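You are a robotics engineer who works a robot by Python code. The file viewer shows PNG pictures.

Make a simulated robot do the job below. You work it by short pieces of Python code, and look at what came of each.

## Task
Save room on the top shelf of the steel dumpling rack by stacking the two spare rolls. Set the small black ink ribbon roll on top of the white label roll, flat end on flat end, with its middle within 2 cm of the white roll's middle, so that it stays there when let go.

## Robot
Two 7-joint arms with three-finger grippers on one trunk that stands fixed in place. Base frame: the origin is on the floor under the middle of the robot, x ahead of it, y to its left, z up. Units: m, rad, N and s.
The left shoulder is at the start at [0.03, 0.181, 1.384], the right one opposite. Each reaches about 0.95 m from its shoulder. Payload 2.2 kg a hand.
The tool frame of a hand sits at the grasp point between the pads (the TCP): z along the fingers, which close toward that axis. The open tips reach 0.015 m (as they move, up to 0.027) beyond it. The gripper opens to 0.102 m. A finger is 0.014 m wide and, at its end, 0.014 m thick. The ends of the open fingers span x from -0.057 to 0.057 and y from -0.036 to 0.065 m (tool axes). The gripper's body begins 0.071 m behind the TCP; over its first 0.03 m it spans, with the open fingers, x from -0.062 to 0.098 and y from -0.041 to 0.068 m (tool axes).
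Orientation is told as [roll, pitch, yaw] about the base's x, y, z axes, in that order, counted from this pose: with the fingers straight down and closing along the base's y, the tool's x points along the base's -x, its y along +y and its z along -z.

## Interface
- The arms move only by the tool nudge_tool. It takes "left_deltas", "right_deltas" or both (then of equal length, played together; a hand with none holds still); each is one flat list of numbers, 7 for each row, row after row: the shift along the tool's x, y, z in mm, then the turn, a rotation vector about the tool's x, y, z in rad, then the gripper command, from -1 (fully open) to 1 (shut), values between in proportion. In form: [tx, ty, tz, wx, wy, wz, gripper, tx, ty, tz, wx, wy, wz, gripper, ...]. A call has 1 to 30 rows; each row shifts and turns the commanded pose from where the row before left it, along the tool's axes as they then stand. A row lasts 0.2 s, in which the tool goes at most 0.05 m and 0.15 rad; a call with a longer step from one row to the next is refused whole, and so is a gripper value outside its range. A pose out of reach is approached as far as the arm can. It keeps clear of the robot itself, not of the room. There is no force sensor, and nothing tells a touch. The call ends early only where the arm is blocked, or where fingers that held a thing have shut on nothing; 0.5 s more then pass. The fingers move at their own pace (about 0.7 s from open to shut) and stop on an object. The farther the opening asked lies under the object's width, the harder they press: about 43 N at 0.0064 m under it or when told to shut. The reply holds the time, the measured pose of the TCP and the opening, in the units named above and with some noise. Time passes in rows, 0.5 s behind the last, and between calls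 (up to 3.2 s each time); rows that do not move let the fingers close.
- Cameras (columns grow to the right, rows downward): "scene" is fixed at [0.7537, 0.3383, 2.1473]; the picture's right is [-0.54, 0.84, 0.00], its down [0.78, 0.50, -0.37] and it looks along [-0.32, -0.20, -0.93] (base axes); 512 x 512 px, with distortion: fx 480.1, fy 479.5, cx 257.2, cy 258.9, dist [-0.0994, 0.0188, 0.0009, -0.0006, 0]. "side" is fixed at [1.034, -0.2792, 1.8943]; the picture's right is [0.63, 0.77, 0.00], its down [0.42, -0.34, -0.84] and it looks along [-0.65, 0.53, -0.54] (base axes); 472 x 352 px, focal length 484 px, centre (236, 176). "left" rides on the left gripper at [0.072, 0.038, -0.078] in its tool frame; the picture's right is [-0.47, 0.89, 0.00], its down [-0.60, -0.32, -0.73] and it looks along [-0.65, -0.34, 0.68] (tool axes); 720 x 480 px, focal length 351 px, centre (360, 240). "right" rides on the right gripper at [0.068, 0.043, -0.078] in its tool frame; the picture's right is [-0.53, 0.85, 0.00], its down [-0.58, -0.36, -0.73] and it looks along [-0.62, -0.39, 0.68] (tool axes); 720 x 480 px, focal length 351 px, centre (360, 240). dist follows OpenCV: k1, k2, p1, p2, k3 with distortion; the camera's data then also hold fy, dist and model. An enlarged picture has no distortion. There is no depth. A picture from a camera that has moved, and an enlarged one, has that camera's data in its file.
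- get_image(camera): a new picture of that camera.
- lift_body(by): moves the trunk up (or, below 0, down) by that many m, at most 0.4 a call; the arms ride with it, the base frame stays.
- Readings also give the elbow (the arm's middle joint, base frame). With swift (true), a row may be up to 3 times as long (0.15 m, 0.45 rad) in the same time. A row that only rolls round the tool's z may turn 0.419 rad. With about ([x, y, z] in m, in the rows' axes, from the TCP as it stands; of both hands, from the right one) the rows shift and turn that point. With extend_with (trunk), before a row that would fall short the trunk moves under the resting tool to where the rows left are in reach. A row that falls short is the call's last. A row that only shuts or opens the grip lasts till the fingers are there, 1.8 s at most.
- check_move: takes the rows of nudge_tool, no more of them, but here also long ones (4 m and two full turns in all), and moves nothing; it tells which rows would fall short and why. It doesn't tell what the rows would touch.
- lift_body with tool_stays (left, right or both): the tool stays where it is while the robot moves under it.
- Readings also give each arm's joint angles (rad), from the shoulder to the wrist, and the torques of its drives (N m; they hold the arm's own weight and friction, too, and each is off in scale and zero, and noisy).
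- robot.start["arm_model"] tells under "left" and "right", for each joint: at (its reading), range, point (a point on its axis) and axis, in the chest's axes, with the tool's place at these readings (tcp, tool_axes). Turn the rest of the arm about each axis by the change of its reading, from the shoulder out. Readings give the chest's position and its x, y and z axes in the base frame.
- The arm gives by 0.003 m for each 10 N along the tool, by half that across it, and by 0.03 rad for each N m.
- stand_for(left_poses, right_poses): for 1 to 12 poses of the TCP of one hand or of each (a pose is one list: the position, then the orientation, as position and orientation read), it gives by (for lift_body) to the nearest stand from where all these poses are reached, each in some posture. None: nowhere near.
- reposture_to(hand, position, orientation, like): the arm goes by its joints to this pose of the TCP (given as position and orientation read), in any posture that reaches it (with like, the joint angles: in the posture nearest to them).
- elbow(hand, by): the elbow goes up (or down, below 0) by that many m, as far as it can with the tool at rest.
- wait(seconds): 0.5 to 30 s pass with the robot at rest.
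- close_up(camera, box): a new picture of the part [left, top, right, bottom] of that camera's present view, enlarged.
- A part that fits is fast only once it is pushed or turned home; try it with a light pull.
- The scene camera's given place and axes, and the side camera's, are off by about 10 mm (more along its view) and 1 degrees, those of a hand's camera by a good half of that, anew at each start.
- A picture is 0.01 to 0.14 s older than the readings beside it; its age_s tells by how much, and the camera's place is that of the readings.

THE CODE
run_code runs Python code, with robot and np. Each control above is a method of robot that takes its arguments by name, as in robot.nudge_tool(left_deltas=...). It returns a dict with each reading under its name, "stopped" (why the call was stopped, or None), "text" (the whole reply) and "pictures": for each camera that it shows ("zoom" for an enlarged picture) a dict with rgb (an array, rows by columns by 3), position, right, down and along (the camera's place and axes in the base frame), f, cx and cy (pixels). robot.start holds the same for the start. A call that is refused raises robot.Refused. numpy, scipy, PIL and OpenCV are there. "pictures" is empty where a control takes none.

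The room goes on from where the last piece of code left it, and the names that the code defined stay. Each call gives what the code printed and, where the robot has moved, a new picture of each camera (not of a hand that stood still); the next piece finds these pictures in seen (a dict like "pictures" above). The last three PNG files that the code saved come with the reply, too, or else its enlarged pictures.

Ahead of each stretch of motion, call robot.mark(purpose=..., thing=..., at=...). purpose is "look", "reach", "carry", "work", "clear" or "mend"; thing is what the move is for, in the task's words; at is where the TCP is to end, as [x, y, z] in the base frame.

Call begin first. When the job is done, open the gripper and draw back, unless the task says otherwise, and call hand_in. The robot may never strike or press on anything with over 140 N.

Request:
begin()

```text
The code runs in /workdir/runs/start0.
clock: 0.0
left_position: [0.4366, 0.3119, 1.5819]
left_orientation: [0.0, 0.002, 0.0]
left_opening: 0.1
left_joint angles: [-0.063, 0.08, -0.019, 1.4, -0.353, 1.695, 0.021]
left_joint torques: [-4.87, -11.89, -9.5, -8.27, 0.09, -0.09, 0.16]
left_elbow: [0.0939, 0.3058, 1.7306]
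right_position: [0.4121, -0.0786, 1.599]
right_orientation: [-0.002, 0.002, 0.0]
right_opening: 0.0996
right_joint angles: [-0.581, 0.047, 0.283, 1.255, -0.297, 1.745, 0.557]
right_joint torques: [-4.34, -8.64, -10.49, -8.07, 0.19, -0.03, -0.04]
right_elbow: [0.119, -0.2499, 1.7337]
trunk travel left (down, up): [-0.468, 0.072]
chest position: [0.0025, 0.0008, 1.3819]
chest axes: [[1.0, 0.0, -0.0022], [0.0, 1.0, -0.0006], [0.0022, 0.0006, 1.0]]
at 0 s; pictures: scene, right, left, side
```

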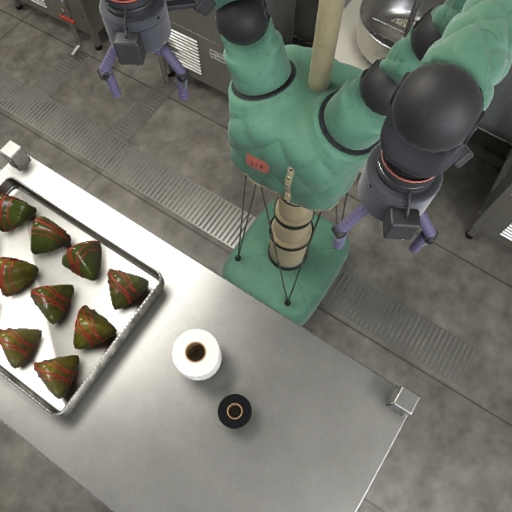

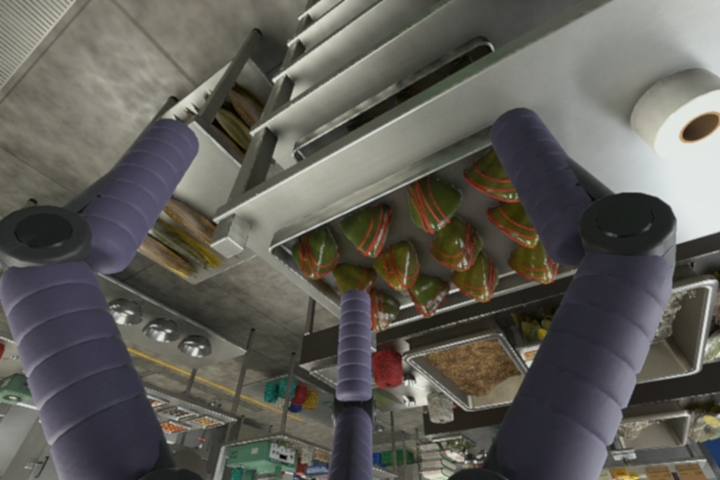

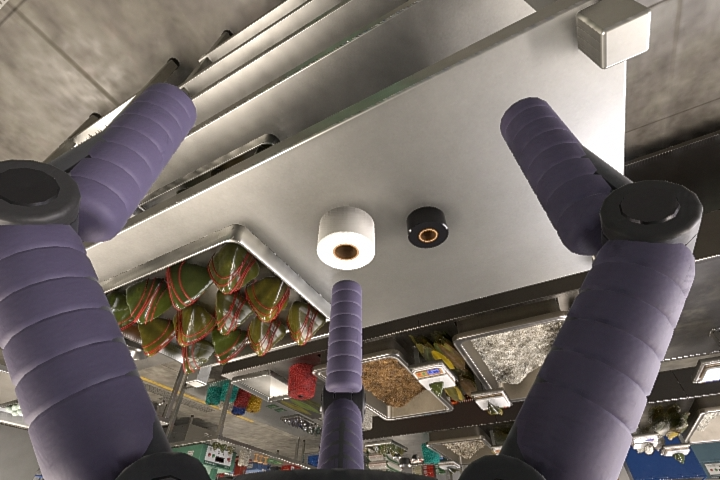

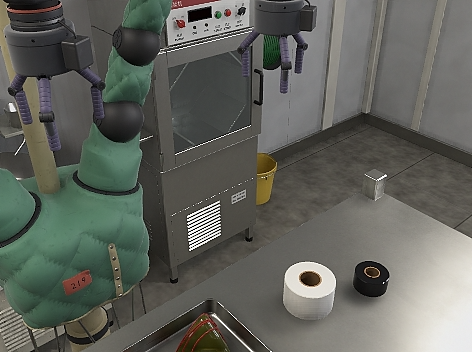

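```python
from PIL import Image
import cv2, json
S=robot.start
print(S.keys())
for k,p in S['pictures'].items():
    print(k,{a:b for a,b in p.items() if a!='rgb'})
print(S['arm_model'])
Z={}
for cam,box in [('scene',[160,320,270,440]),('side',[270,240,410,335]),('left',[305,185,465,285])]:
    r=robot.close_up(camera=cam,box=box)
    p=r['pictures']['zoom']; Z[cam]=p
    print(cam,p['rgb'].shape,{a:b for a,b in p.items() if a!='rgb'})
    Image.fromarray(p['rgb']).save(f'z_{cam}.png')
```

```text
dict_keys(['stopped', 'text', 'clock', 'left_position', 'left_orientation', 'left_opening', 'left_joint angles', 'left_joint torques', 'left_elbow', 'right_position', 'right_orientation', 'right_opening', 'right_joint angles', 'right_joint torques', 'right_elbow', 'trunk travel left (down, up)', 'chest position', 'chest axes', 'pictures', 'arm_model'])
scene {'position': array([0.7537, 0.3383, 2.1473]), 'right': array([-0.5377,  0.8431,  0.    ]), 'down': array([ 0.782 ,  0.4987, -0.3739]), 'along': array([-0.3153, -0.2011, -0.9275]), 'f': 480.1, 'cx': 257.2, 'cy': 258.9, 'fy': 479.5, 'dist': array([-0.0994,  0.0188,  0.0009, -0.0006,  0.    ]), 'model': 'radial', 'age_s': 0.109}
right {'position': array([ 0.3424, -0.035 ,  1.678 ]), 'right': array([0.5336, 0.8458, 0.    ]), 'down': array([ 0.5782, -0.3647,  0.7298]), 'along': array([ 0.6173, -0.3894, -0.6837]), 'f': 351.3, 'cx': 360.0, 'cy': 240.0, 'age_s': 0.025}
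left {'position': array([0.3657, 0.3482, 1.6607]), 'right': array([ 4.647e-01,  8.855e-01, -6.000e-04]), 'down': array([ 0.6048, -0.3169,  0.7307]), 'along': array([ 0.6467, -0.3399, -0.6828]), 'f': 351.3, 'cx': 360.0, 'cy': 240.0, 'age_s': 0.044}
side {'position': array([ 1.034 , -0.2792,  1.8943]), 'right': array([0.6343, 0.7731, 0.    ]), 'down': array([ 0.4177, -0.3427, -0.8415]), 'along': array([-0.6506,  0.5337, -0.5403]), 'f': 483.6, 'cx': 236.0, 'cy': 176.0, 'age_s': 0.086}
{'left': {'at': [-0.06353, 0.07941, -0.01868, 1.40028, -0.35203, 1.69437, 0.02182], 'range': [[-2.25147, 2.25147], [-1.46608, 2.05949], [-0.45379, 1.65806], [0.03491, 2.56563], [-2.86234, 2.86234], [-2.00713, 2.00713], [-3.00197, 3.00197]], 'point': [[0.0272, 0.123, -0.1559], [0.0269, 0.1804, 0.0015], [0.0413, 0.2434, 0.1772], [0.0901, 0.3036, 0.3518], [0.1956, 0.3144, 0.4012], [0.4287, 0.3093, 0.431], [0.4289, 0.3093, 0.361]], 'axis': [[-0.0021, 0.3423, 0.9396], [0.0642, 0.9377, -0.3415], [0.0642, 0.9377, -0.3415], [0.0642, 0.9377, -0.3415], [-0.9917, 0.0218, -0.1267], [0.0218, 0.9998, 0.0007], [-0.0035, -0.0006, 1.0]], 'slides': [False, False, False, False, False, False, False], 'tcp': [0.4295, 0.3094, 0.2025], 'tool_axes': [[-1.0, 0.0001, -0.0035], [0.0001, 1.0, 0.0006], [0.0035, 0.0006, -1.0]]}, 'right': {'at': [-0.58085, 0.04782, 0.28292, 1.25507, -0.29583, 1.74463, 0.55676], 'range': [[-2.25147, 2.25147], [-1.46608, 2.05949], [-0.45379, 1.65806], [0.03491, 2.56563], [-2.86234, 2.86234], [-2.00713, 2.00713], [-3.00197, 3.00197]], 'point': [[0.0272, -0.1246, -0.156], [0.0269, -0.1821, 0.0013], [0.034, -0.2417, 0.1786], [0.1145, -0.2485, 0.3517], [0.2073, -0.2037, 0.407], [0.4036, -0.0814, 0.4484], [0.4039, -0.0813, 0.3784]], 'axis': [[0.0021, 0.3435, -0.9392], [-0.5494, 0.7851, 0.2859], [-0.5494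, 0.7851, 0.2859], [-0.5494, 0.7851, 0.2859], [0.8355, 0.5205, 0.1762], [-0.5286, 0.8489, -0.0011], [0.0034, 0.0008, -1.0]], 'slides': [False, False, False, False, False, False, False], 'tcp': [0.4044, -0.0812, 0.2199], 'tool_axes': [[-1.0, -0.0001, -0.0034], [-0.0001, 1.0, 0.0008], [0.0034, 0.0008, -1.0]]}}
scene (512, 512, 3) {'position': array([0.7537, 0.3383, 2.1473]), 'right': array([-0.5377,  0.8431,  0.    ]), 'down': array([ 0.782 ,  0.4987, -0.3739]), 'along': array([-0.3153, -0.2011, -0.9275]), 'f': 1995.4, 'cx': 434.2, 'cy': -254.7, 'age_s': 0.109}
side (352, 472, 3) {'position': array([ 1.034 , -0.2792,  1.8943]), 'right': array([0.6343, 0.7731, 0.    ]), 'down': array([ 0.4177, -0.3427, -0.8415]), 'along': array([-0.6506,  0.5337, -0.5403]), 'f': 1630.3, 'cx': -114.6, 'cy': -199.9, 'age_s': 0.086}
left (480, 720, 3) {'position': array([0.3657, 0.3482, 1.6607]), 'right': array([ 4.647e-01,  8.855e-01, -6.000e-04]), 'down': array([ 0.6048, -0.3169,  0.7307]), 'along': array([ 0.6467, -0.3399, -0.6828]), 'f': 1581.0, 'cx': 247.5, 'cy': 262.5, 'age_s': 0.044}
at 0 s; pictures: z_scene.png, z_side.png, z_left.png
```

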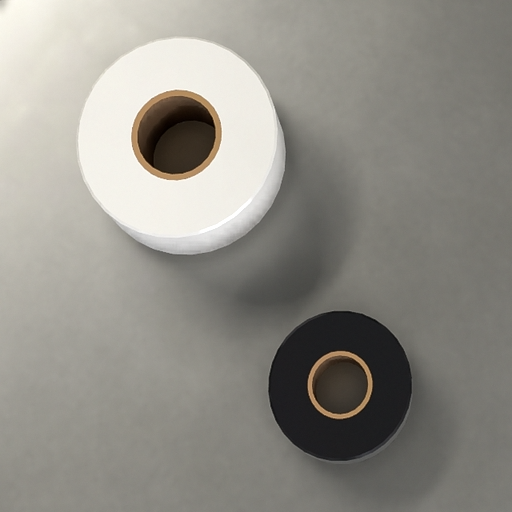

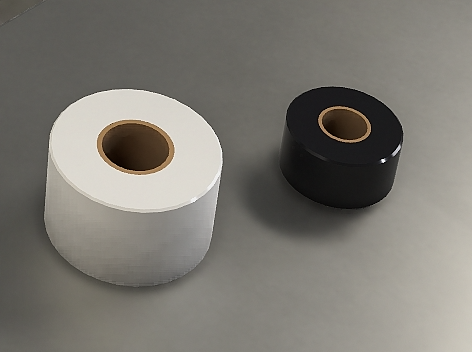

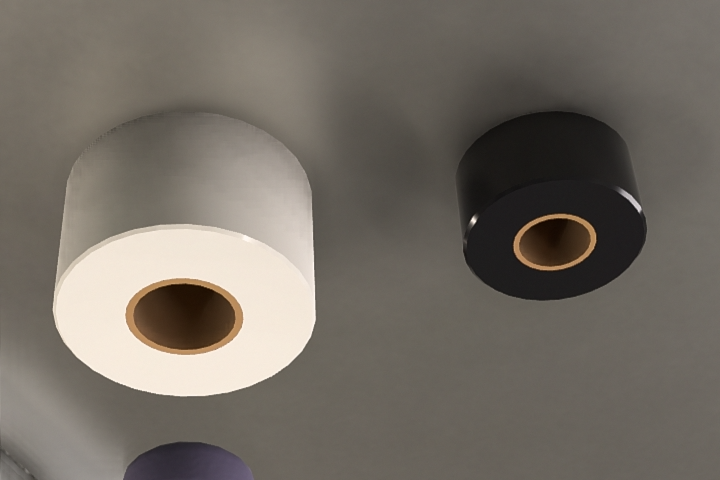

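```python
def ray(p,uv):
    d=p['along']+p['right']*(uv[0]-p['cx'])/p['f']+p['down']*(uv[1]-p['cy'])/p.get('fy',p['f'])
    return np.array(p['position']),d/np.linalg.norm(d)
def tri(rs):
    A=np.zeros((3,3));b=np.zeros(3)
    for o,d in rs:
        M=np.eye(3)-np.outer(d,d);A+=M;b+=M@o
    x=np.linalg.solve(A,b)
    return x,[np.round((np.eye(3)-np.outer(d,d))@(x-o),4) for o,d in rs]
def proj(p,X):
    X=np.atleast_2d(X)-p['position']
    z=X@p['along']
    return np.c_[p['cx']+p['f']*(X@p['right'])/z,p['cy']+p.get('fy',p['f'])*(X@p['down'])/z]
def onz(p,uv,z):
    o,d=ray(p,uv);return o+d*(z-o[2])/d[2]
W={'scene':(176.5,134.5),'side':(135.5,146.5),'left':(184.5,316.5)}
B={'scene':(340,384.5),'side':(344.3,124),'left':(555,242)}
for n,D in (('W',W),('B',B)):
    print(n,tri([ray(Z[c],D[c]) for c in D]))
    for a,b in (('scene','side'),('scene','left'),('side','left')):
        print('  ',a,b,tri([ray(Z[c],D[c]) for c in (a,b)]))
r=robot.close_up(camera='right',box=[600,55,720,175]); Z['right']=r['pictures']['zoom']
Image.fromarray(Z['right']['rgb']).save('z_right.png')
```

```text
W (array([0.67815914, 0.16486863, 1.34371   ]), [array([-0.0005, -0.0024,  0.0006]), array([-0.    ,  0.0002,  0.0002]), array([ 0.0006,  0.0022, -0.0008])])
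   scene side (array([0.67776111, 0.16653243, 1.34152758]), [array([-0.0008, -0.0004,  0.0002]), array([ 0.0008,  0.0004, -0.0002])])
   scene left (array([0.67795306, 0.16518191, 1.34436842]), [array([-0.0008, -0.0023,  0.0006]), array([ 0.0008,  0.0023, -0.0006])])
   side left (array([0.67834754, 0.16314952, 1.34443201]), [array([-0.0005, -0.0006, -0.0002]), array([0.0005, 0.0006, 0.0002])])
B (array([0.72123568, 0.27149078, 1.32382876]), [array([-0.0015, -0.003 ,  0.0003]), array([ 0.0008,  0.0001, -0.0003]), array([0.0007, 0.0029, 0.    ])])
   scene side (array([0.72113319, 0.27363251, 1.3224986 ]), [array([-0.0015, -0.0007,  0.0001]), array([ 0.0015,  0.0007, -0.0001])])
   scene left (array([0.72220742, 0.27134805, 1.3223736 ]), [array([-0.0004, -0.003 ,  0.0002]), array([ 0.0004,  0.003 , -0.0002])])
   side left (array([0.7204835 , 0.269539  , 1.32483465]), [array([-0.0006, -0.0008, -0.0004]), array([0.0006, 0.0008, 0.0004])])
at 0 s; pictures: z_right.png
```

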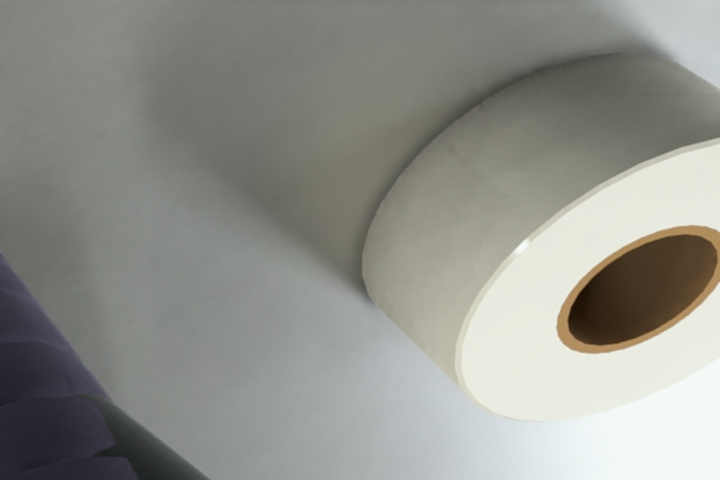

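```python
W['right']=(643,289.5)
print(tri([ray(Z[c],W[c]) for c in W]))
Wc=tri([ray(Z[c],W[c]) for c in ('scene','side','left')])[0]
Bc=tri([ray(Z[c],B[c]) for c in B])[0]
for n,D,C,pts in (('W',W,Wc,{'scene':[(78,140),(277,130),(180,38)],'side':[(49,146),(223,160),(135,89)],'left':[(53,310),(316,318),(186,396)]}),
                  ('B',B,Bc,{'scene':[(269,385),(412,385),(340,311)],'side':[(286,117),(404,135),(340,87)],'left':[(463,250),(647,228),(550,300)]})):
    for c in pts:
        c0=onz(Z[c],D[c],C[2])
        print(n,c,np.round(c0,4),[round(np.linalg.norm(onz(Z[c],u,C[2])-c0),4) for u in pts[c]])
def circ(c,r):
    t=np.linspace(0,2*np.pi,70);return np.c_[c[0]+r*np.cos(t),c[1]+r*np.sin(t),np.full(70,c[2])]
for c in ('scene','side','left'):
    im=Z[c]['rgb'].copy()
    for D,C,r_,h in ((W,Wc,0.0405,0.052),(B,Bc,0.0285,0.032)):
        c0=onz(Z[c],D[c],C[2])
        for dz in (0,-h):
            for u in proj(Z[c],circ(c0+[0,0,dz],r_)):
                cv2.circle(im,(int(round(u[0])),int(round(u[1]))),1,(255,0,0),-1)
    Image.fromarray(im).save(f'o_{c}.png')
```

```text
(array([0.67987323, 0.16379233, 1.3458374 ]), [array([ 0.001 , -0.0039,  0.0007]), array([0.0004, 0.0007, 0.0003]), array([0.0022, 0.0012, 0.0014]), array([-0.0036,  0.002 , -0.0025])])
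W scene [0.6787 0.1674 1.3437] [np.float64(0.0396), np.float64(0.0404), np.float64(0.0395)]
W side [0.6783 0.1645 1.3437] [np.float64(0.0406), np.float64(0.0405), np.float64(0.0395)]
W left [0.6784 0.1622 1.3437] [np.float64(0.0399), np.float64(0.0401), np.float64(0.039)]
B scene [0.7227 0.2745 1.3238] [np.float64(0.028), np.float64(0.0284), np.float64(0.028)]
B side [0.7203 0.2717 1.3238] [np.float64(0.0282), np.float64(0.0285), np.float64(0.0269)]
B left [0.7205 0.2686 1.3238] [np.float64(0.0282), np.float64(0.0279), np.float64(0.0269)]
at 0 s; pictures: o_scene.png, o_side.png, o_left.png
```

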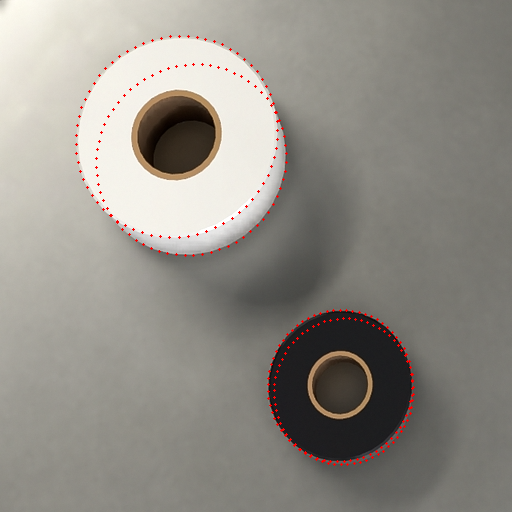

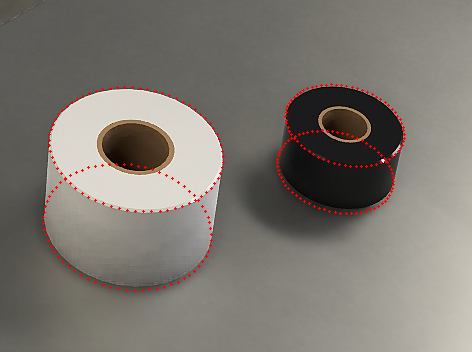

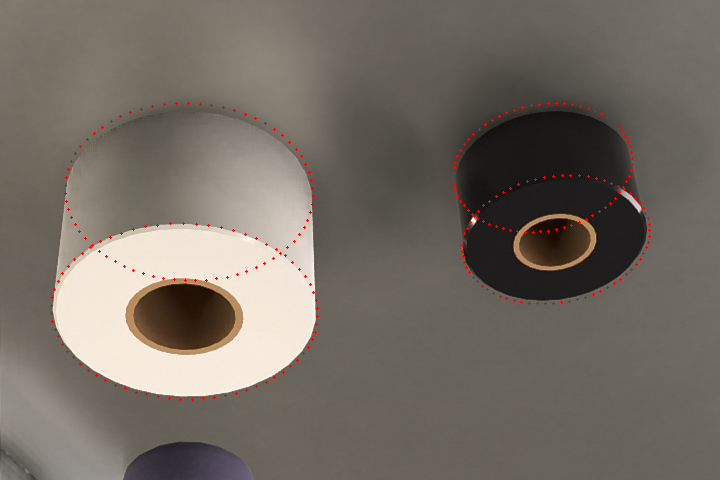

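```python
from scipy.spatial.transform import Rotation as R
R0=np.diag([-1.,1,-1])
def Rof(o): return R.from_euler('xyz',o).as_matrix()@R0
p0=np.array(S['left_position']);Rc=Rof(S['left_orientation'])
pts=[[0.721,0.271,1.42],[0.721,0.271,1.326],[0.721,0.271,1.40],[0.678,0.165,1.40],[0.678,0.165,1.376]]
rows=[];p=p0
for q in pts:
    rows+=list(Rc.T@(np.array(q)-p)*1000)+[0,0,0,-1];p=np.array(q)
print(robot.check_move(left_deltas=rows)['text'])
print(robot.stand_for(left_poses=[q+[0,0,0] for q in pts])['text'])
```

```text
left hand would fall short: row 1, 2, 3 (row 1: the arm is stretched; short by 0.025 m and 0.0 rad; another posture of the arm reaches the last pose; with extend_with the robot looks for a place from which the rows are in reach)
by: None
at 0 s; pictures: scene, side
```

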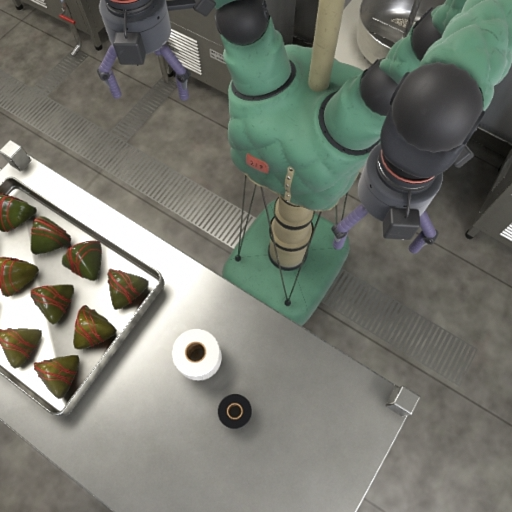

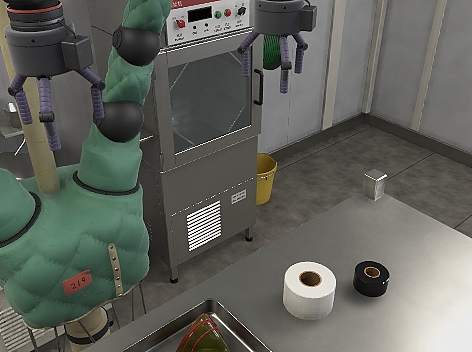

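```python
for q in [[0.721,0.271,1.326],[0.721,0.271,1.345],[0.721,0.271,1.36],[0.715,0.271,1.36],[0.71,0.271,1.38],[0.70,0.271,1.40],[0.678,0.165,1.376],[0.678,0.165,1.40],[0.678,0.165,1.43]]:
    out=[]
    for pit in (0,-0.03,-0.06,-0.1,-0.15):
        r=robot.stand_for(left_poses=[q+[0,pit,0]])
        out.append(r.get('by'))
    print(q,out)
print(Rof([0,-0.1,0])[:,2])
M=S['arm_model']['left']
def fk(q):
    T=np.eye(4);pts=[]
    for i in range(7):
        a=np.array(M['axis'][i]);a/=np.linalg.norm(a);p=np.array(M['point'][i])
        Ri=R.from_rotvec(a*(q[i]-M['at'][i])).as_matrix()
        Ti=np.eye(4);Ti[:3,:3]=Ri;Ti[:3,3]=p-Ri@p
        pts.append((T@np.r_[p,1])[:3])
        T=T@Ti
    return (T@np.r_[M['tcp'],1])[:3],T[:3,:3]@np.array(M['tool_axes']).T,np.array(pts)
P=np.array(M['point']);print(np.linalg.norm(np.diff(P,axis=0),axis=1),np.linalg.norm(P[5]-P[3]))
print(r['text'])
```

```text
[0.721, 0.271, 1.326] [None, None, None, None, 0.0]
[0.721, 0.271, 1.345] [None, None, None, None, 0.0]
[0.721, 0.271, 1.36] [None, None, None, None, None]
[0.715, 0.271, 1.36] [None, None, None, None, 0.0]
[0.71, 0.271, 1.38] [None, None, None, None, 0.0]
[0.7, 0.271, 1.4] [None, None, None, None, 0.0]
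[0.678, 0.165, 1.376] [0.0, 0.0, 0.0, 0.0, 0.0]
[0.678, 0.165, 1.4] [None, 0.0, 0.0, 0.0, 0.0]
[0.678, 0.165, 1.43] [None, None, None, 0.0, 0.0]
[ 0.09983342  0.         -0.99500417]
[0.16753988 0.18720804 0.19102523 0.11699252 0.23505246 0.07000029] 0.3477859830412951
by: 0.0
at 0 s; pictures: scene, side
```

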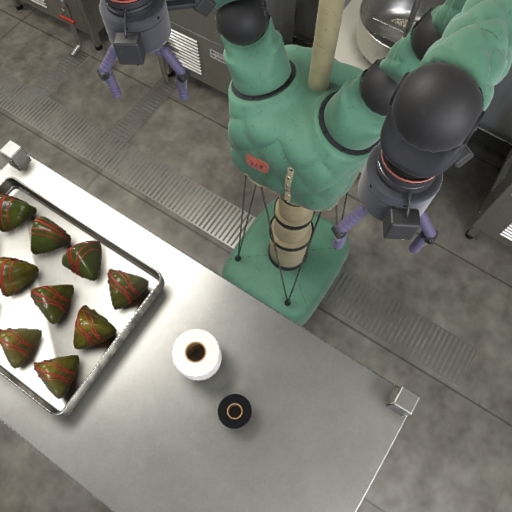

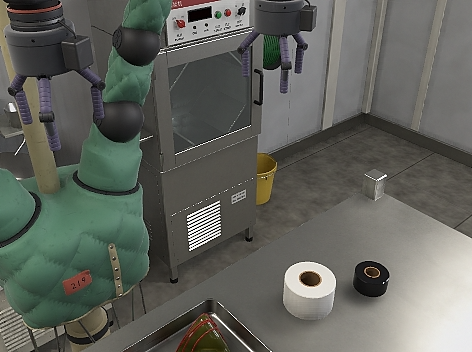

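```python
def rows_for(p,Rc,wps,g=-1):
    rows=[]
    for q,Rn in wps:
        q=np.array(q,float)
        rows+=list(Rc.T@(q-p)*1000)+list(R.from_matrix(Rc.T@Rn).as_rotvec())+[g];p=q;Rc=Rn
    return [float(x) for x in rows]
sh=np.array([0.03,0.181,1.384])
for dz in (0,0.07):
  for q in [[0.721,0.271,1.326],[0.721,0.271,1.345],[0.721,0.271,1.36],[0.70,0.271,1.40],[0.678,0.165,1.40],[0.678,0.165,1.43]]:
    for pit in (0,-0.05,-0.1):
        qq=np.array(q)-[0,0,dz];Rn=Rof([0,pit,0])
        t=robot.check_move(left_deltas=rows_for(p0,Rc,[(qq,Rn)]))['text']
        by=robot.stand_for(left_poses=[list(map(float,qq))+[0,pit,0]]).get('by')
        print(dz,q,pit,round(np.linalg.norm(qq-0.2285*Rn[:,2]-sh),4),by,t[:110])
```

```text
0 [0.721, 0.271, 1.326] 0 0.7174 None every row is in reach
0 [0.721, 0.271, 1.326] -0.05 0.7063 None every row is in reach
0 [0.721, 0.271, 1.326] -0.1 0.6952 None every row is in reach
0 [0.721, 0.271, 1.345] 0 0.7221 None every row is in reach
0 [0.721, 0.271, 1.345] -0.05 0.7111 None every row is in reach
0 [0.721, 0.271, 1.345] -0.1 0.7 None every row is in reach
0 [0.721, 0.271, 1.36] 0 0.7262 None every row is in reach
0 [0.721, 0.271, 1.36] -0.05 0.7153 None every row is in reach
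0 [0.721, 0.271, 1.36] -0.1 0.7042 None every row is in reach
0 [0.7, 0.271, 1.4] 0 0.7189 None every row is in reach
0 [0.7, 0.271, 1.4] -0.05 0.7081 None every row is in reach
0 [0.7, 0.271, 1.4] -0.1 0.6973 None every row is in reach
0 [0.678, 0.165, 1.4] 0 0.6928 None every row is in reach
0 [0.678, 0.165, 1.4] -0.05 0.682 0.0 every row is in reach
0 [0.678, 0.165, 1.4] -0.1 0.6711 0.0 every row is in reach
0 [0.678, 0.165, 1.43] 0 0.7039 None every row is in reach
0 [0.678, 0.165, 1.43] -0.05 0.6933 None every row is in reach
0 [0.678, 0.165, 1.43] -0.1 0.6825 0.0 every row is in reach
0.07 [0.721, 0.271, 1.326] 0 0.704 None every row is in reach
0.07 [0.721, 0.271, 1.326] -0.05 0.6928 None every row is in reach
0.07 [0.721, 0.271, 1.326] -0.1 0.6815 0.0 every row is in reach
0.07 [0.721, 0.271, 1.345] 0 0.707 None every row is in reach
0.07 [0.721, 0.271, 1.345] -0.05 0.6958 None every row is in reach
0.07 [0.721, 0.271, 1.345] -0.1 0.6845 0.0 every row is in reach
0.07 [0.721, 0.271, 1.36] 0 0.7097 None every row is in reach
0.07 [0.721, 0.271, 1.36] -0.05 0.6985 None every row is in reach
0.07 [0.721, 0.271, 1.36] -0.1 0.6873 0.0 every row is in reach
0.07 [0.7, 0.271, 1.4] 0 0.6982 None every row is in reach
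0.07 [0.7, 0.271, 1.4] -0.05 0.6872 0.0 every row is in reach
0.07 [0.7, 0.271, 1.4] -0.1 0.676 0.0 every row is in reach
0.07 [0.678, 0.165, 1.4] 0 0.6713 0.0 every row is in reach
0.07 [0.678, 0.165, 1.4] -0.05 0.6602 0.0 every row is in reach
0.07 [0.678, 0.165, 1.4] -0.1 0.649 0.0 every row is in reach
0.07 [0.678, 0.165, 1.43] 0 0.6797 0.0 every row is in reach
0.07 [0.678, 0.165, 1.43] -0.05 0.6687 0.0 every row is in reach
0.07 [0.678, 0.165, 1.43] -0.1 0.6576 0.0 every row is in reach
at 0 s; pictures: scene, side
```

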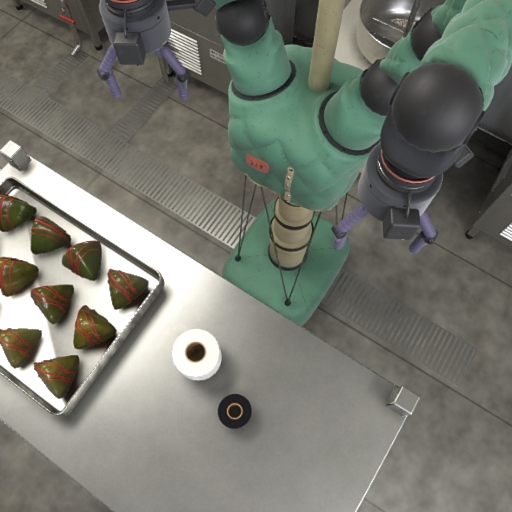

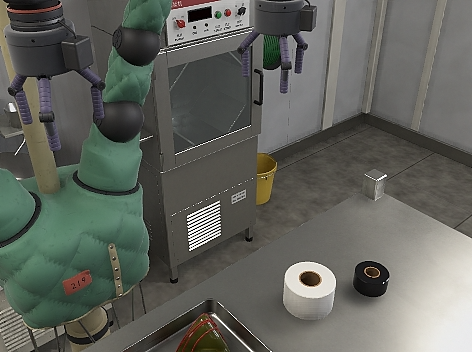

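```python
from scipy.interpolate import CubicSpline
def show(r):
    print({k:r[k] for k in ('stopped','clock','left_position','left_orientation','left_opening','left_joint angles','left_joint torques','chest position') if k in r})
def bez(P,t):
    P=[np.array(p,float) for p in P]
    while len(P)>1: P=[(1-t)*a+t*b for a,b in zip(P[:-1],P[1:])]
    return P[0]
def path(P,n):
    ts=np.linspace(0,1,400);X=np.array([bez(P,t) for t in ts])
    s=np.r_[0,np.cumsum(np.linalg.norm(np.diff(X,axis=0),axis=1))]
    u=np.arange(1,n+1)/n;u=u*u*(3-2*u)
    return np.c_[[np.interp(u*s[-1],s,X[:,i]) for i in range(3)]].T
def mk(r,X,g,Rt=R0):
    p=np.array(r['left_position']);Rc=Rof(r['left_orientation'])
    w=R.from_matrix(Rc.T@Rt).as_rotvec();n=len(X)
    return rows_for(p,Rc,[(x,Rc@R.from_rotvec(w*(i+1)/n).as_matrix()) for i,x in enumerate(X)],g)
pre=[0.716,0.271,1.375]
robot.mark(purpose='reach',thing='small black ink ribbon roll',at=pre)
r=robot.lift_body(by=0.065,tool_stays='left');show(r)
p=np.array(r['left_position'])
X=path([p,[0.60,0.288,1.50],[0.70,0.272,1.44],pre],14)
rows=mk(r,X,-1)
t=robot.check_move(left_deltas=rows)['text'];print(t)
if 'every row' in t:
    r=robot.nudge_tool(left_deltas=rows);show(r)
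```

```text
{'stopped': None, 'clock': 1.6, 'left_position': [0.4365, 0.3119, 1.5816], 'left_orientation': [-0.002, 0.002, 0.0], 'left_opening': 0.1, 'left_joint angles': [-0.007, 0.007, 0.08, 1.55, -0.349, 1.51, 0.03], 'left_joint torques': [-4.24, -12.2, -9.93, -8.46, -0.01, -0.2, 0.22], 'chest position': [0.0034, 0.0011, 1.4488]}
every row is in reach
{'stopped': None, 'clock': 5.5, 'left_position': [0.7154, 0.2706, 1.3768], 'left_orientation': [0.001, 0.0, 0.0], 'left_opening': 0.1, 'left_joint angles': [0.04, 0.988, 0.0, 0.677, -0.354, 1.466, -0.005], 'left_joint torques': [-10.04, -27.14, -15.59, -8.63, 0.1, -0.09, 0.23], 'chest position': [0.0046, -0.0004, 1.4476]}
at 6 s; pictures: scene, right, left, side
```

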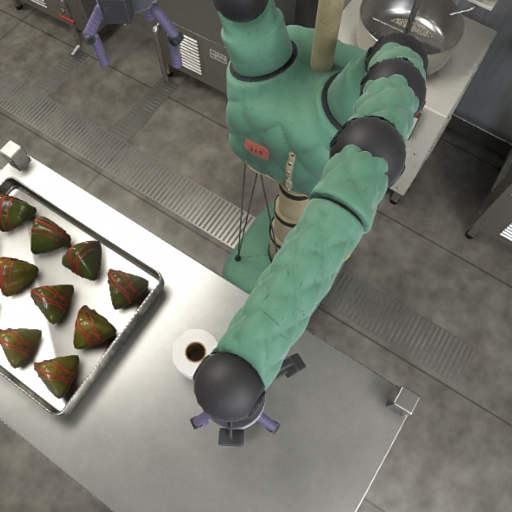

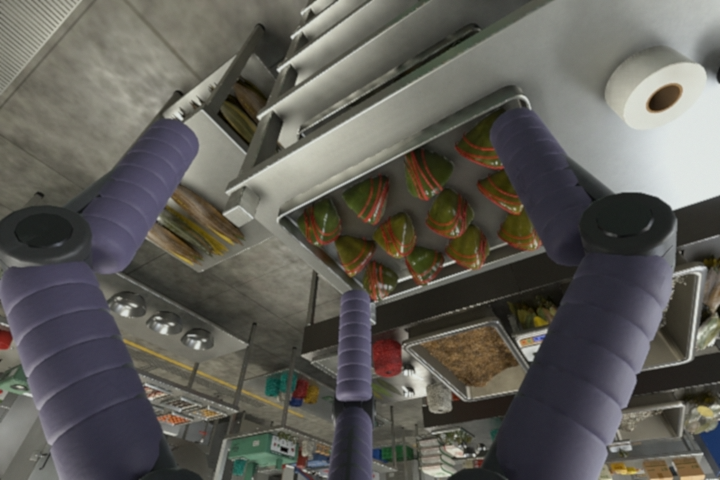

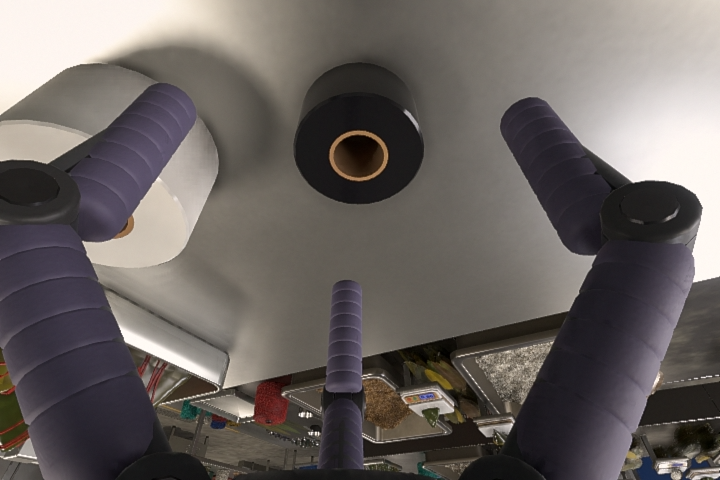

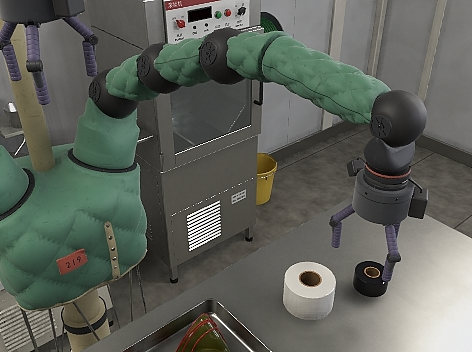

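```python
L1=seen['left'];R1=seen['right']
Z1={}
for cam,box in [('left',[240,55,480,215]),('side',[270,190,430,330])]:
    rr=robot.close_up(camera=cam,box=box)
    p=rr['pictures']['zoom']; Z1[cam]=p
    print(cam,p['rgb'].shape,{a:b for a,b in p.items() if a!='rgb'})
    Image.fromarray(p['rgb']).save(f'z_{cam}.png')
show(rr)
print(onz(L1,(359,156),Bc[2]), tri([ray(L1,(359,156)),ray(Z['left'],B['left'])]), tri([ray(L1,(359,156)),ray(Z['side'],B['side'])]))
```

```text
left (480, 720, 3) {'position': array([0.6438, 0.3063, 1.4557]), 'right': array([0.4653, 0.8851, 0.0027]), 'down': array([ 0.6035, -0.3194,  0.7306]), 'along': array([ 0.6476, -0.3383, -0.6828]), 'f': 1054.0, 'cx': 360.0, 'cy': 555.0, 'age_s': 0.05}
side (352, 472, 3) {'position': array([ 1.034 , -0.2792,  1.8943]), 'right': array([0.6343, 0.7731, 0.    ]), 'down': array([ 0.4177, -0.3427, -0.8415]), 'along': array([-0.6506,  0.5337, -0.5403]), 'f': 1215.8, 'cx': -50.6, 'cy': -35.2, 'age_s': 0.092}
{'stopped': None}
[0.72099578 0.26563194 1.32382876] (array([0.71955463, 0.26758176, 1.32543251]), [array([-0.0002,  0.0013, -0.0005]), array([ 0.0002, -0.0013,  0.0005])]) (array([0.72080637, 0.26749453, 1.32666229]), [array([0.0012, 0.0011, 0.0004]), array([-0.0012, -0.0011, -0.0004])])
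at 6 s; pictures: z_left.png, z_side.png
```

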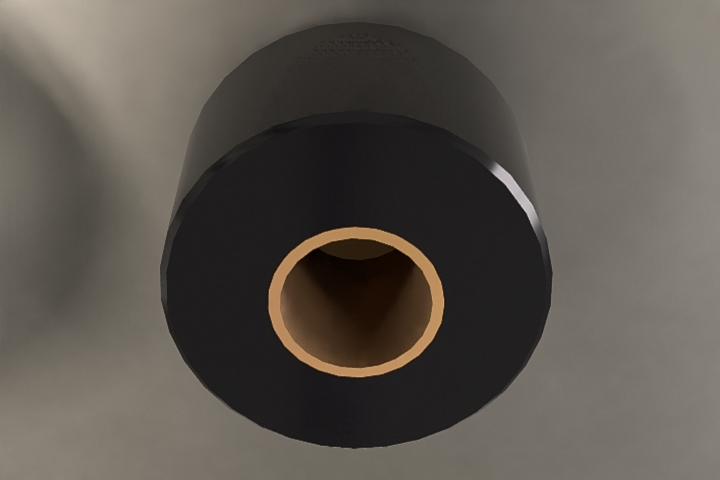

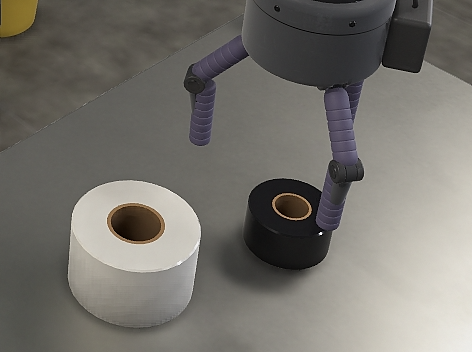

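```python
p=np.array(r['left_position']);Rc=Rof(r['left_orientation'])
def tipring(a,z,rad=0.057,rr=0.007):
    t=np.linspace(0,2*np.pi,24)
    c=np.array([rad*np.cos(a),rad*np.sin(a),z])
    return p+(Rc@(c+np.c_[rr*np.cos(t),rr*np.sin(t),0*t]).T).T
for nm,P_,s in (('side',Z1['side'],3),('left',L1,2)):
    im=cv2.resize(P_['rgb'],None,fx=s,fy=s,interpolation=cv2.INTER_CUBIC)
    for a in np.radians([90,210,330]):
        for u in proj(P_,tipring(a,0.015)):
            cv2.circle(im,(int(round(u[0]*s)),int(round(u[1]*s))),1,(255,0,0),-1)
    Image.fromarray(im).save(f'o_{nm}.png')
```

```text
at 6 s; pictures: o_side.png, o_left.png
```

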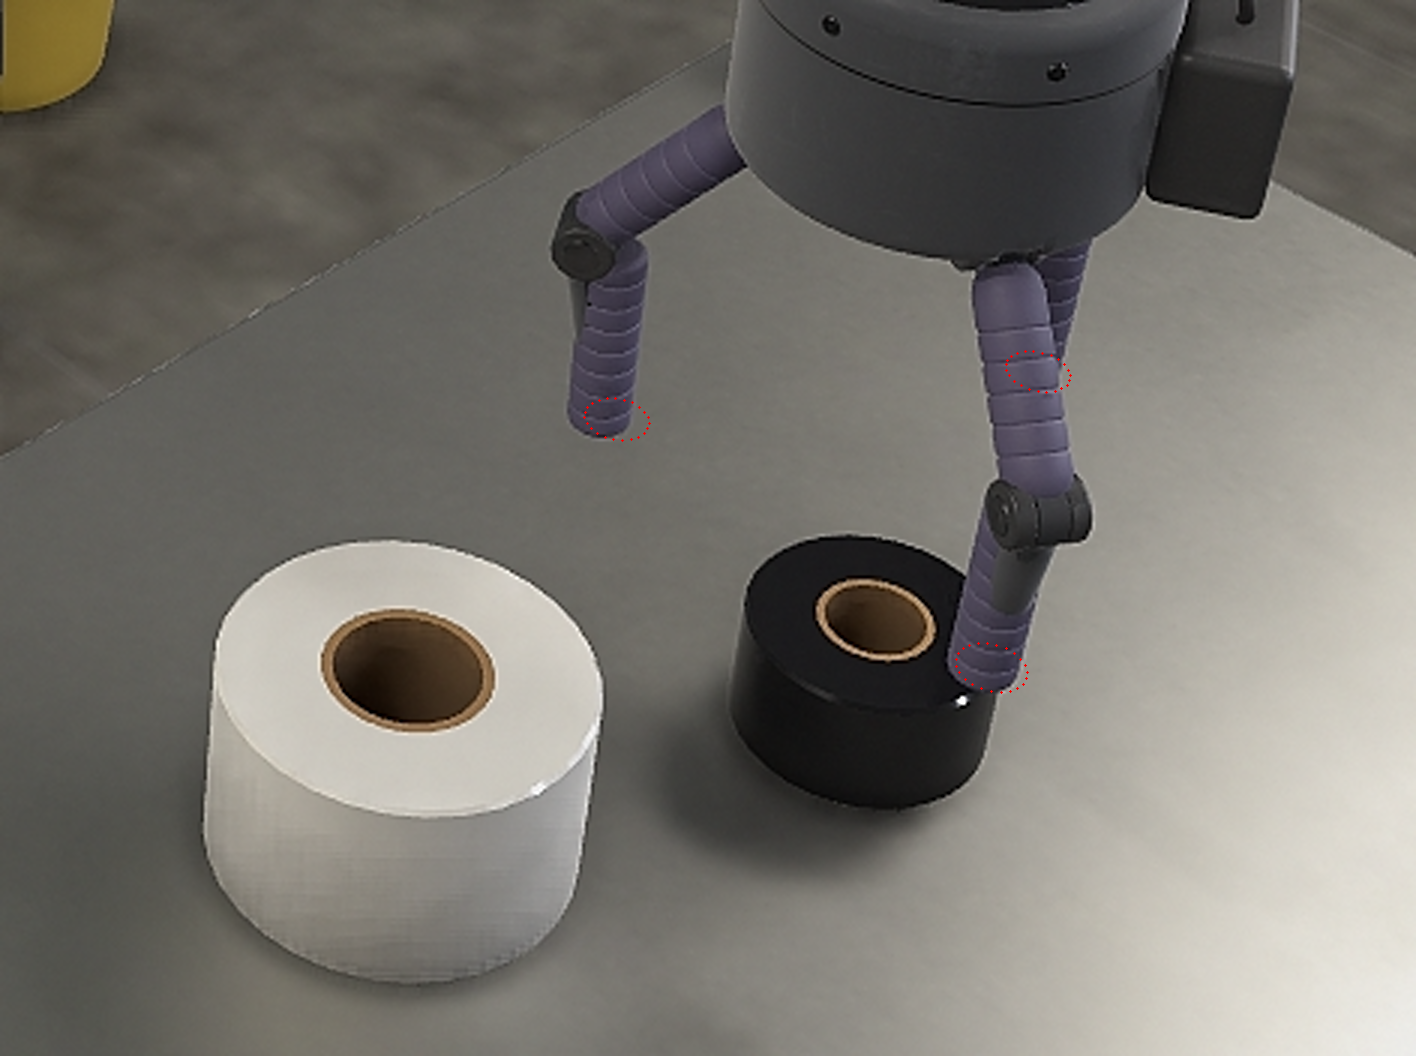

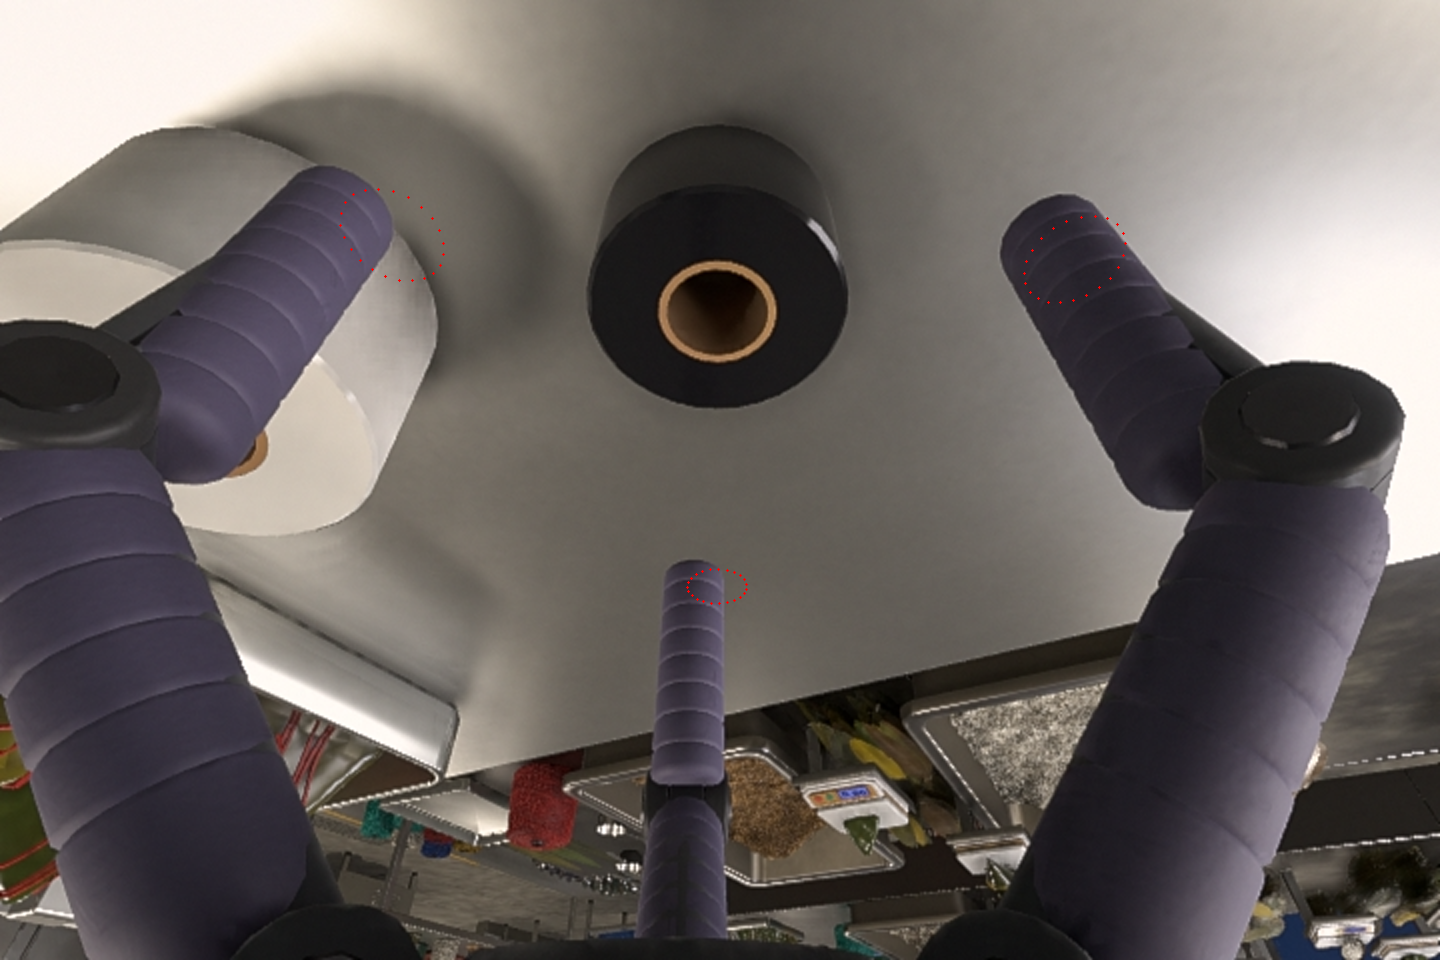

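```python
from scipy.optimize import least_squares
def adj(P_,d):
    A=np.c_[P_['right'],P_['down'],P_['along']]
    A2=A@R.from_rotvec(d[3:]).as_matrix()
    Q=dict(P_);Q['position']=P_['position']+A@d[:3];Q['right'],Q['down'],Q['along']=A2.T
    return Q
tips={a:tipring(np.radians(a),0.015)[:-1].mean(0) for a in (90,210,330)}
obs=[]
for a,sft in ((330,(-26,-11)),(90,(-11.5,-11)),(210,(-11.2,-4.5))):
    obs.append(('left',L1,tips[a],proj(L1,tips[a])[0]+sft,2.5))
for a,sft in ((330,(-17/3,-4/3)),(210,(-8/3,-1))):
    obs.append(('side',Z1['side'],tips[a],proj(Z1['side'],tips[a])[0]+sft,2))
print([np.round(o[3]) for o in obs])
for c in ('scene','side','left'):
    obs.append((c,Z[c],'W',W[c],3));obs.append((c,Z[c],'B',B[c],3))
obs.append(('right',Z['right'],'W',W['right'],8))
obs.append(('right',R1,'W',(665,98),2))
obs.append(('left',Z1['left'],'B',(356.5,305),4))
cams=['scene','side','left','right']
def res(x):
    pts={'W':x[:3],'B':x[3:6]};o=[]
    for c,P_,X_,uv,s in obs:
        i=cams.index(c);X_=pts[X_] if isinstance(X_,str) else X_
        o+=list((proj(adj(P_,x[6+6*i:12+6*i]),X_)[0]-uv)/s)
    for i,c in enumerate(cams):
        k=1 if i<2 else 0.6
        o+=list(x[6+6*i:12+6*i]/(k*np.array([.006,.006,.01,.01,.01,.01])))
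    return o
sol=least_squares(res,np.r_[Wc,Bc,np.zeros(24)],x_scale=0.01)
print(sol.x[:6].round(4),np.sqrt(np.diag(np.linalg.inv(sol.jac.T@sol.jac)))[:6].round(4));print(sol.x[6:].reshape(4,6).round(4));print(np.round(sol.fun,1))
```

```text
[array([170., 107.]), array([525., 120.]), array([347., 289.]), array([200., 138.]), array([328., 221.])]
[0.6823 0.1641 1.3469 0.7248 0.2695 1.3272] [0.0012 0.0012 0.0016 0.001  0.0008 0.0014]
[[-0.0021  0.0006  0.0045 -0.0001 -0.0048 -0.0009]
 [ 0.0009  0.0004  0.0043 -0.0006  0.0038  0.0025]
 [ 0.0056  0.0013  0.0036 -0.0061 -0.0042  0.0019]
 [-0.0004 -0.0012 -0.0015  0.0012 -0.0003 -0.0018]]
[ 0.3  0.  -0.1 -0.2  0.2  0.3  0.6  0.1 -0.6 -0.1  0.   0.5 -0.1 -0.5
 -0.  -0.2  0.1  0.2 -0.3  0.  -0.2  0.3  0.5  0.  -0.6 -0.2  0.3 -0.2
 -0.3  0.1  0.5 -0.  -0.5 -0.1  0.2  0.1  0.4 -0.1  0.4  0.3  1.6  0.4
  0.6 -1.  -0.7  0.3 -0.1 -0.3 -0.2  0.2 -0.1 -0.3]
at 6 s; pictures: none, as the robot has not moved
```

```python
Wc=sol.x[:3].copy();Bc=sol.x[3:6].copy();CAL={c:sol.x[6+6*i:12+6*i] for i,c in enumerate(cams)}
G=[0.7245,0.2695,1.329]
robot.mark(purpose='reach',thing='small black ink ribbon roll',at=G)
p=np.array(r['left_position'])
X=path([p,[G[0],G[1],1.355],G],5)
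rows=mk(r,X,-1)
t=robot.check_move(left_deltas=rows)['text'];print(t)
if 'every row' in t:
    r=robot.nudge_tool(left_deltas=rows);show(r)
    if r['stopped'] is None and np.linalg.norm(np.array(r['left_position'])-G)<0.003:
        r=robot.nudge_tool(left_deltas=[0,0,0,0,0,0,0.05]);show(r)
```

```text
every row is in reach
{'stopped': None, 'clock': 6.9, 'left_position': [0.7245, 0.2685, 1.33], 'left_orientation': [0.001, 0.002, 0.0], 'left_opening': 0.1, 'left_joint angles': [0.061, 1.04, 0.024, 0.665, -0.358, 1.4, -0.002], 'left_joint torques': [-9.85, -27.33, -15.53, -8.47, 0.07, -0.13, 0.2], 'chest position': [0.0049, -0.0004, 1.4476]}
{'stopped': None, 'clock': 8.6, 'left_position': [0.725, 0.2687, 1.3296], 'left_orientation': [0.006, -0.002, 0.001], 'left_opening': 0.052, 'left_joint angles': [0.061, 1.037, 0.026, 0.668, -0.36, 1.393, 0.0], 'left_joint torques': [-10.09, -27.48, -16.41, -9.01, 0.06, -0.01, 0.14], 'chest position': [0.0049, -0.0004, 1.4476]}
at 9 s; pictures: scene, left, side
```

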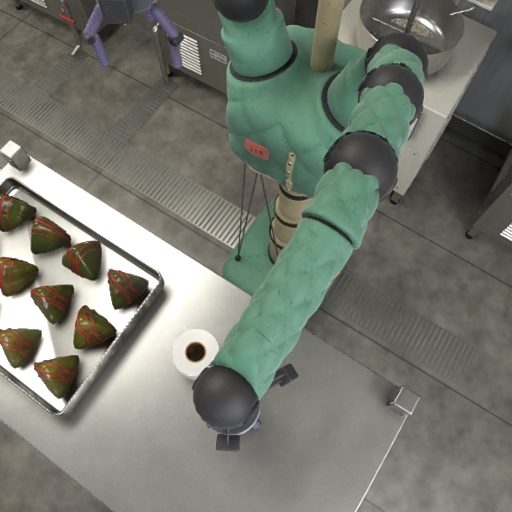

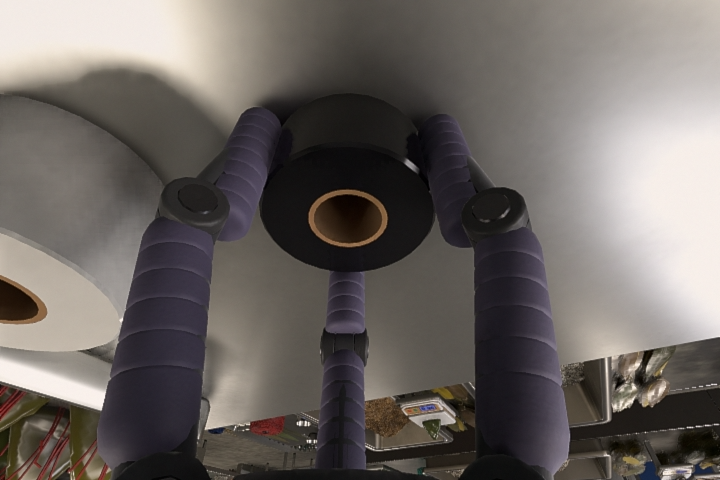

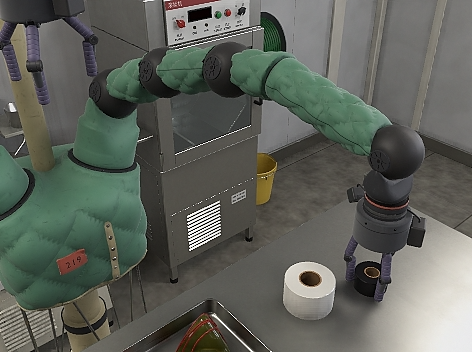

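```python
L2=seen['left'];rg=r
print('held top',onz(adj(L2,CAL['left']),(348,219.5),Bc[2]))
p=np.array(r['left_position'])
T=[float(Wc[0]),float(Wc[1]),1.388]
P=[p,[0.723,0.269,1.41],[0.714,0.25,1.42],[T[0],T[1],1.425],T]
X=path(P,12)
for x in X: print(x.round(3),'gap',round(np.linalg.norm(x[:2]-Wc[:2])-0.04-0.042,3),'above',round(x[2]-0.0325-Wc[2],3))
rows=mk(r,X,0.05)
t=robot.check_move(left_deltas=rows)['text'];print(t)
ok=all(max(np.linalg.norm(x[:2]-Wc[:2])-0.082,x[2]-0.0325-Wc[2])>0.007 for x in X)
if 'every row' in t and ok:
    robot.mark(purpose='carry',thing='small black ink ribbon roll',at=[T[0],T[1],1.379])
    r=robot.nudge_tool(left_deltas=rows);show(r)
    for cam,box in [('side',[260,220,370,330])]:
        Z2=robot.close_up(camera=cam,box=box)['pictures']['zoom']
```

```text
held top [0.72505747 0.270555   1.32716659]
[0.725 0.269 1.333] gap 0.031 above -0.046
[0.725 0.269 1.343] gap 0.031 above -0.036
[0.724 0.267 1.358] gap 0.029 above -0.021
[0.722 0.264 1.376] gap 0.025 above -0.003
[0.717 0.255 1.395] gap 0.015 above 0.016
[0.71  0.238 1.408] gap -0.003 above 0.029
[0.702 0.217 1.413] gap -0.025 above 0.034
[0.695 0.197 1.413] gap -0.047 above 0.034
[0.688 0.18  1.409] gap -0.065 above 0.029
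[0.684 0.169 1.4  ] gap -0.077 above 0.021
[0.682 0.164 1.392] gap -0.082 above 0.012
[0.682 0.164 1.388] gap -0.082 above 0.009
every row is in reach
{'stopped': None, 'clock': 11.9, 'left_position': [0.6803, 0.1651, 1.3879], 'left_orientation': [-0.006, 0.001, 0.0], 'left_opening': 0.052, 'left_joint angles': [-0.112, 0.798, 0.129, 0.923, -0.353, 1.344, 0.201], 'left_joint torques': [-8.9, -24.26, -15.6, -8.85, 0.06, -0.2, 0.14], 'chest position': [0.0046, -0.0008, 1.4476]}
at 12 s; pictures: scene, left, side, 140_zoom.png
```

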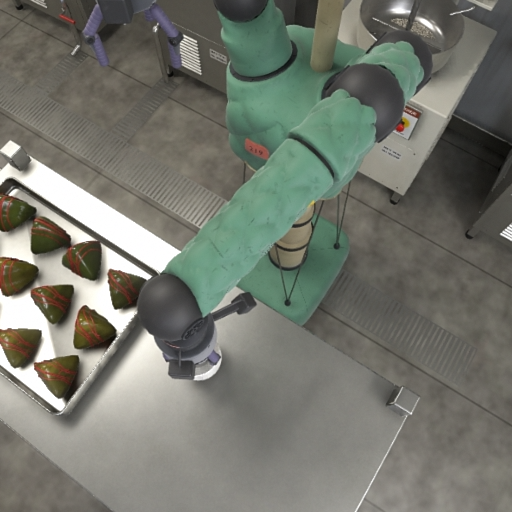

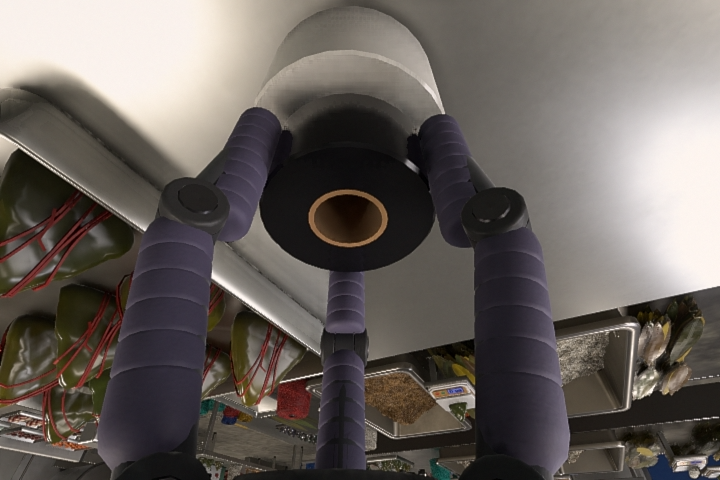

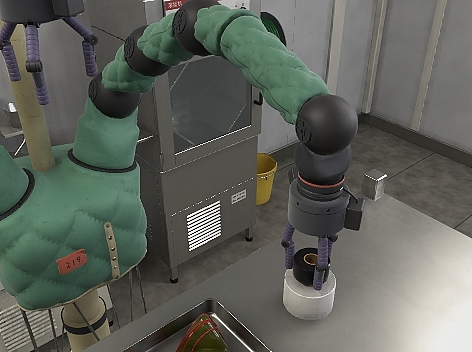

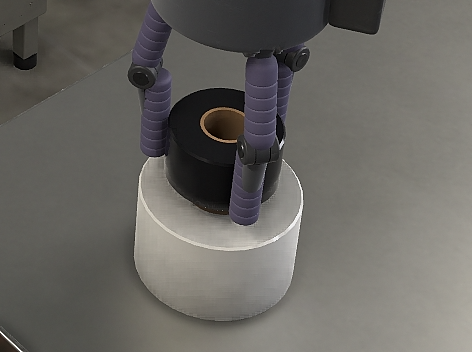

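```python
L3=seen['left']
from scipy.optimize import brentq
def zfit(P_,c,C,rad,v,fn): return brentq(lambda z: fn(proj(adj(P_,CAL[c]),circ([C[0],C[1],z],rad))[:,1])-v,1.25,1.38)
print('W bottom',zfit(Z['left'],'left',Wc,0.0395,111,np.min),zfit(Z['side'],'side',Wc,0.0395,287,np.max),zfit(L3,'left',Wc,0.0395,6,np.min))
print('W top',zfit(Z['left'],'left',Wc,0.0395,224,np.min),zfit(Z['side'],'side',Wc,0.0395,213,np.max),zfit(L3,'left',Wc,0.0395,49,np.min))
print('B bottom',zfit(Z['left'],'left',Bc,0.0275,111,np.min),zfit(Z['side'],'side',Bc,0.0275,209,np.max),zfit(Z1['left'],'left',Bc,0.0275,22,np.min))
im=cv2.resize(Z2['rgb'],None,fx=2,fy=2,interpolation=cv2.INTER_CUBIC)
p=np.array(r['left_position'])
for c,rad in ((Wc,0.0395),(Wc-[0,0,0.05],0.0395),(p-[0,0,0.0025],0.0275),(p-[0,0,0.0325],0.0275)):
    for u in proj(adj(Z2,CAL['side']),circ(c,rad)): cv2.circle(im,(int(round(u[0]*2)),int(round(u[1]*2))),1,(255,0,0),-1)
Image.fromarray(im).save('o_side.png')
```

```text
W bottom 1.2981782168141145 1.2964977728565508 1.3056874841946875
W top 1.3461639059988126 1.344937193741075 1.3507685396337494
B bottom 1.2977216623427388 1.2979563809699914 1.29905354931752
at 12 s; pictures: o_side.png
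```

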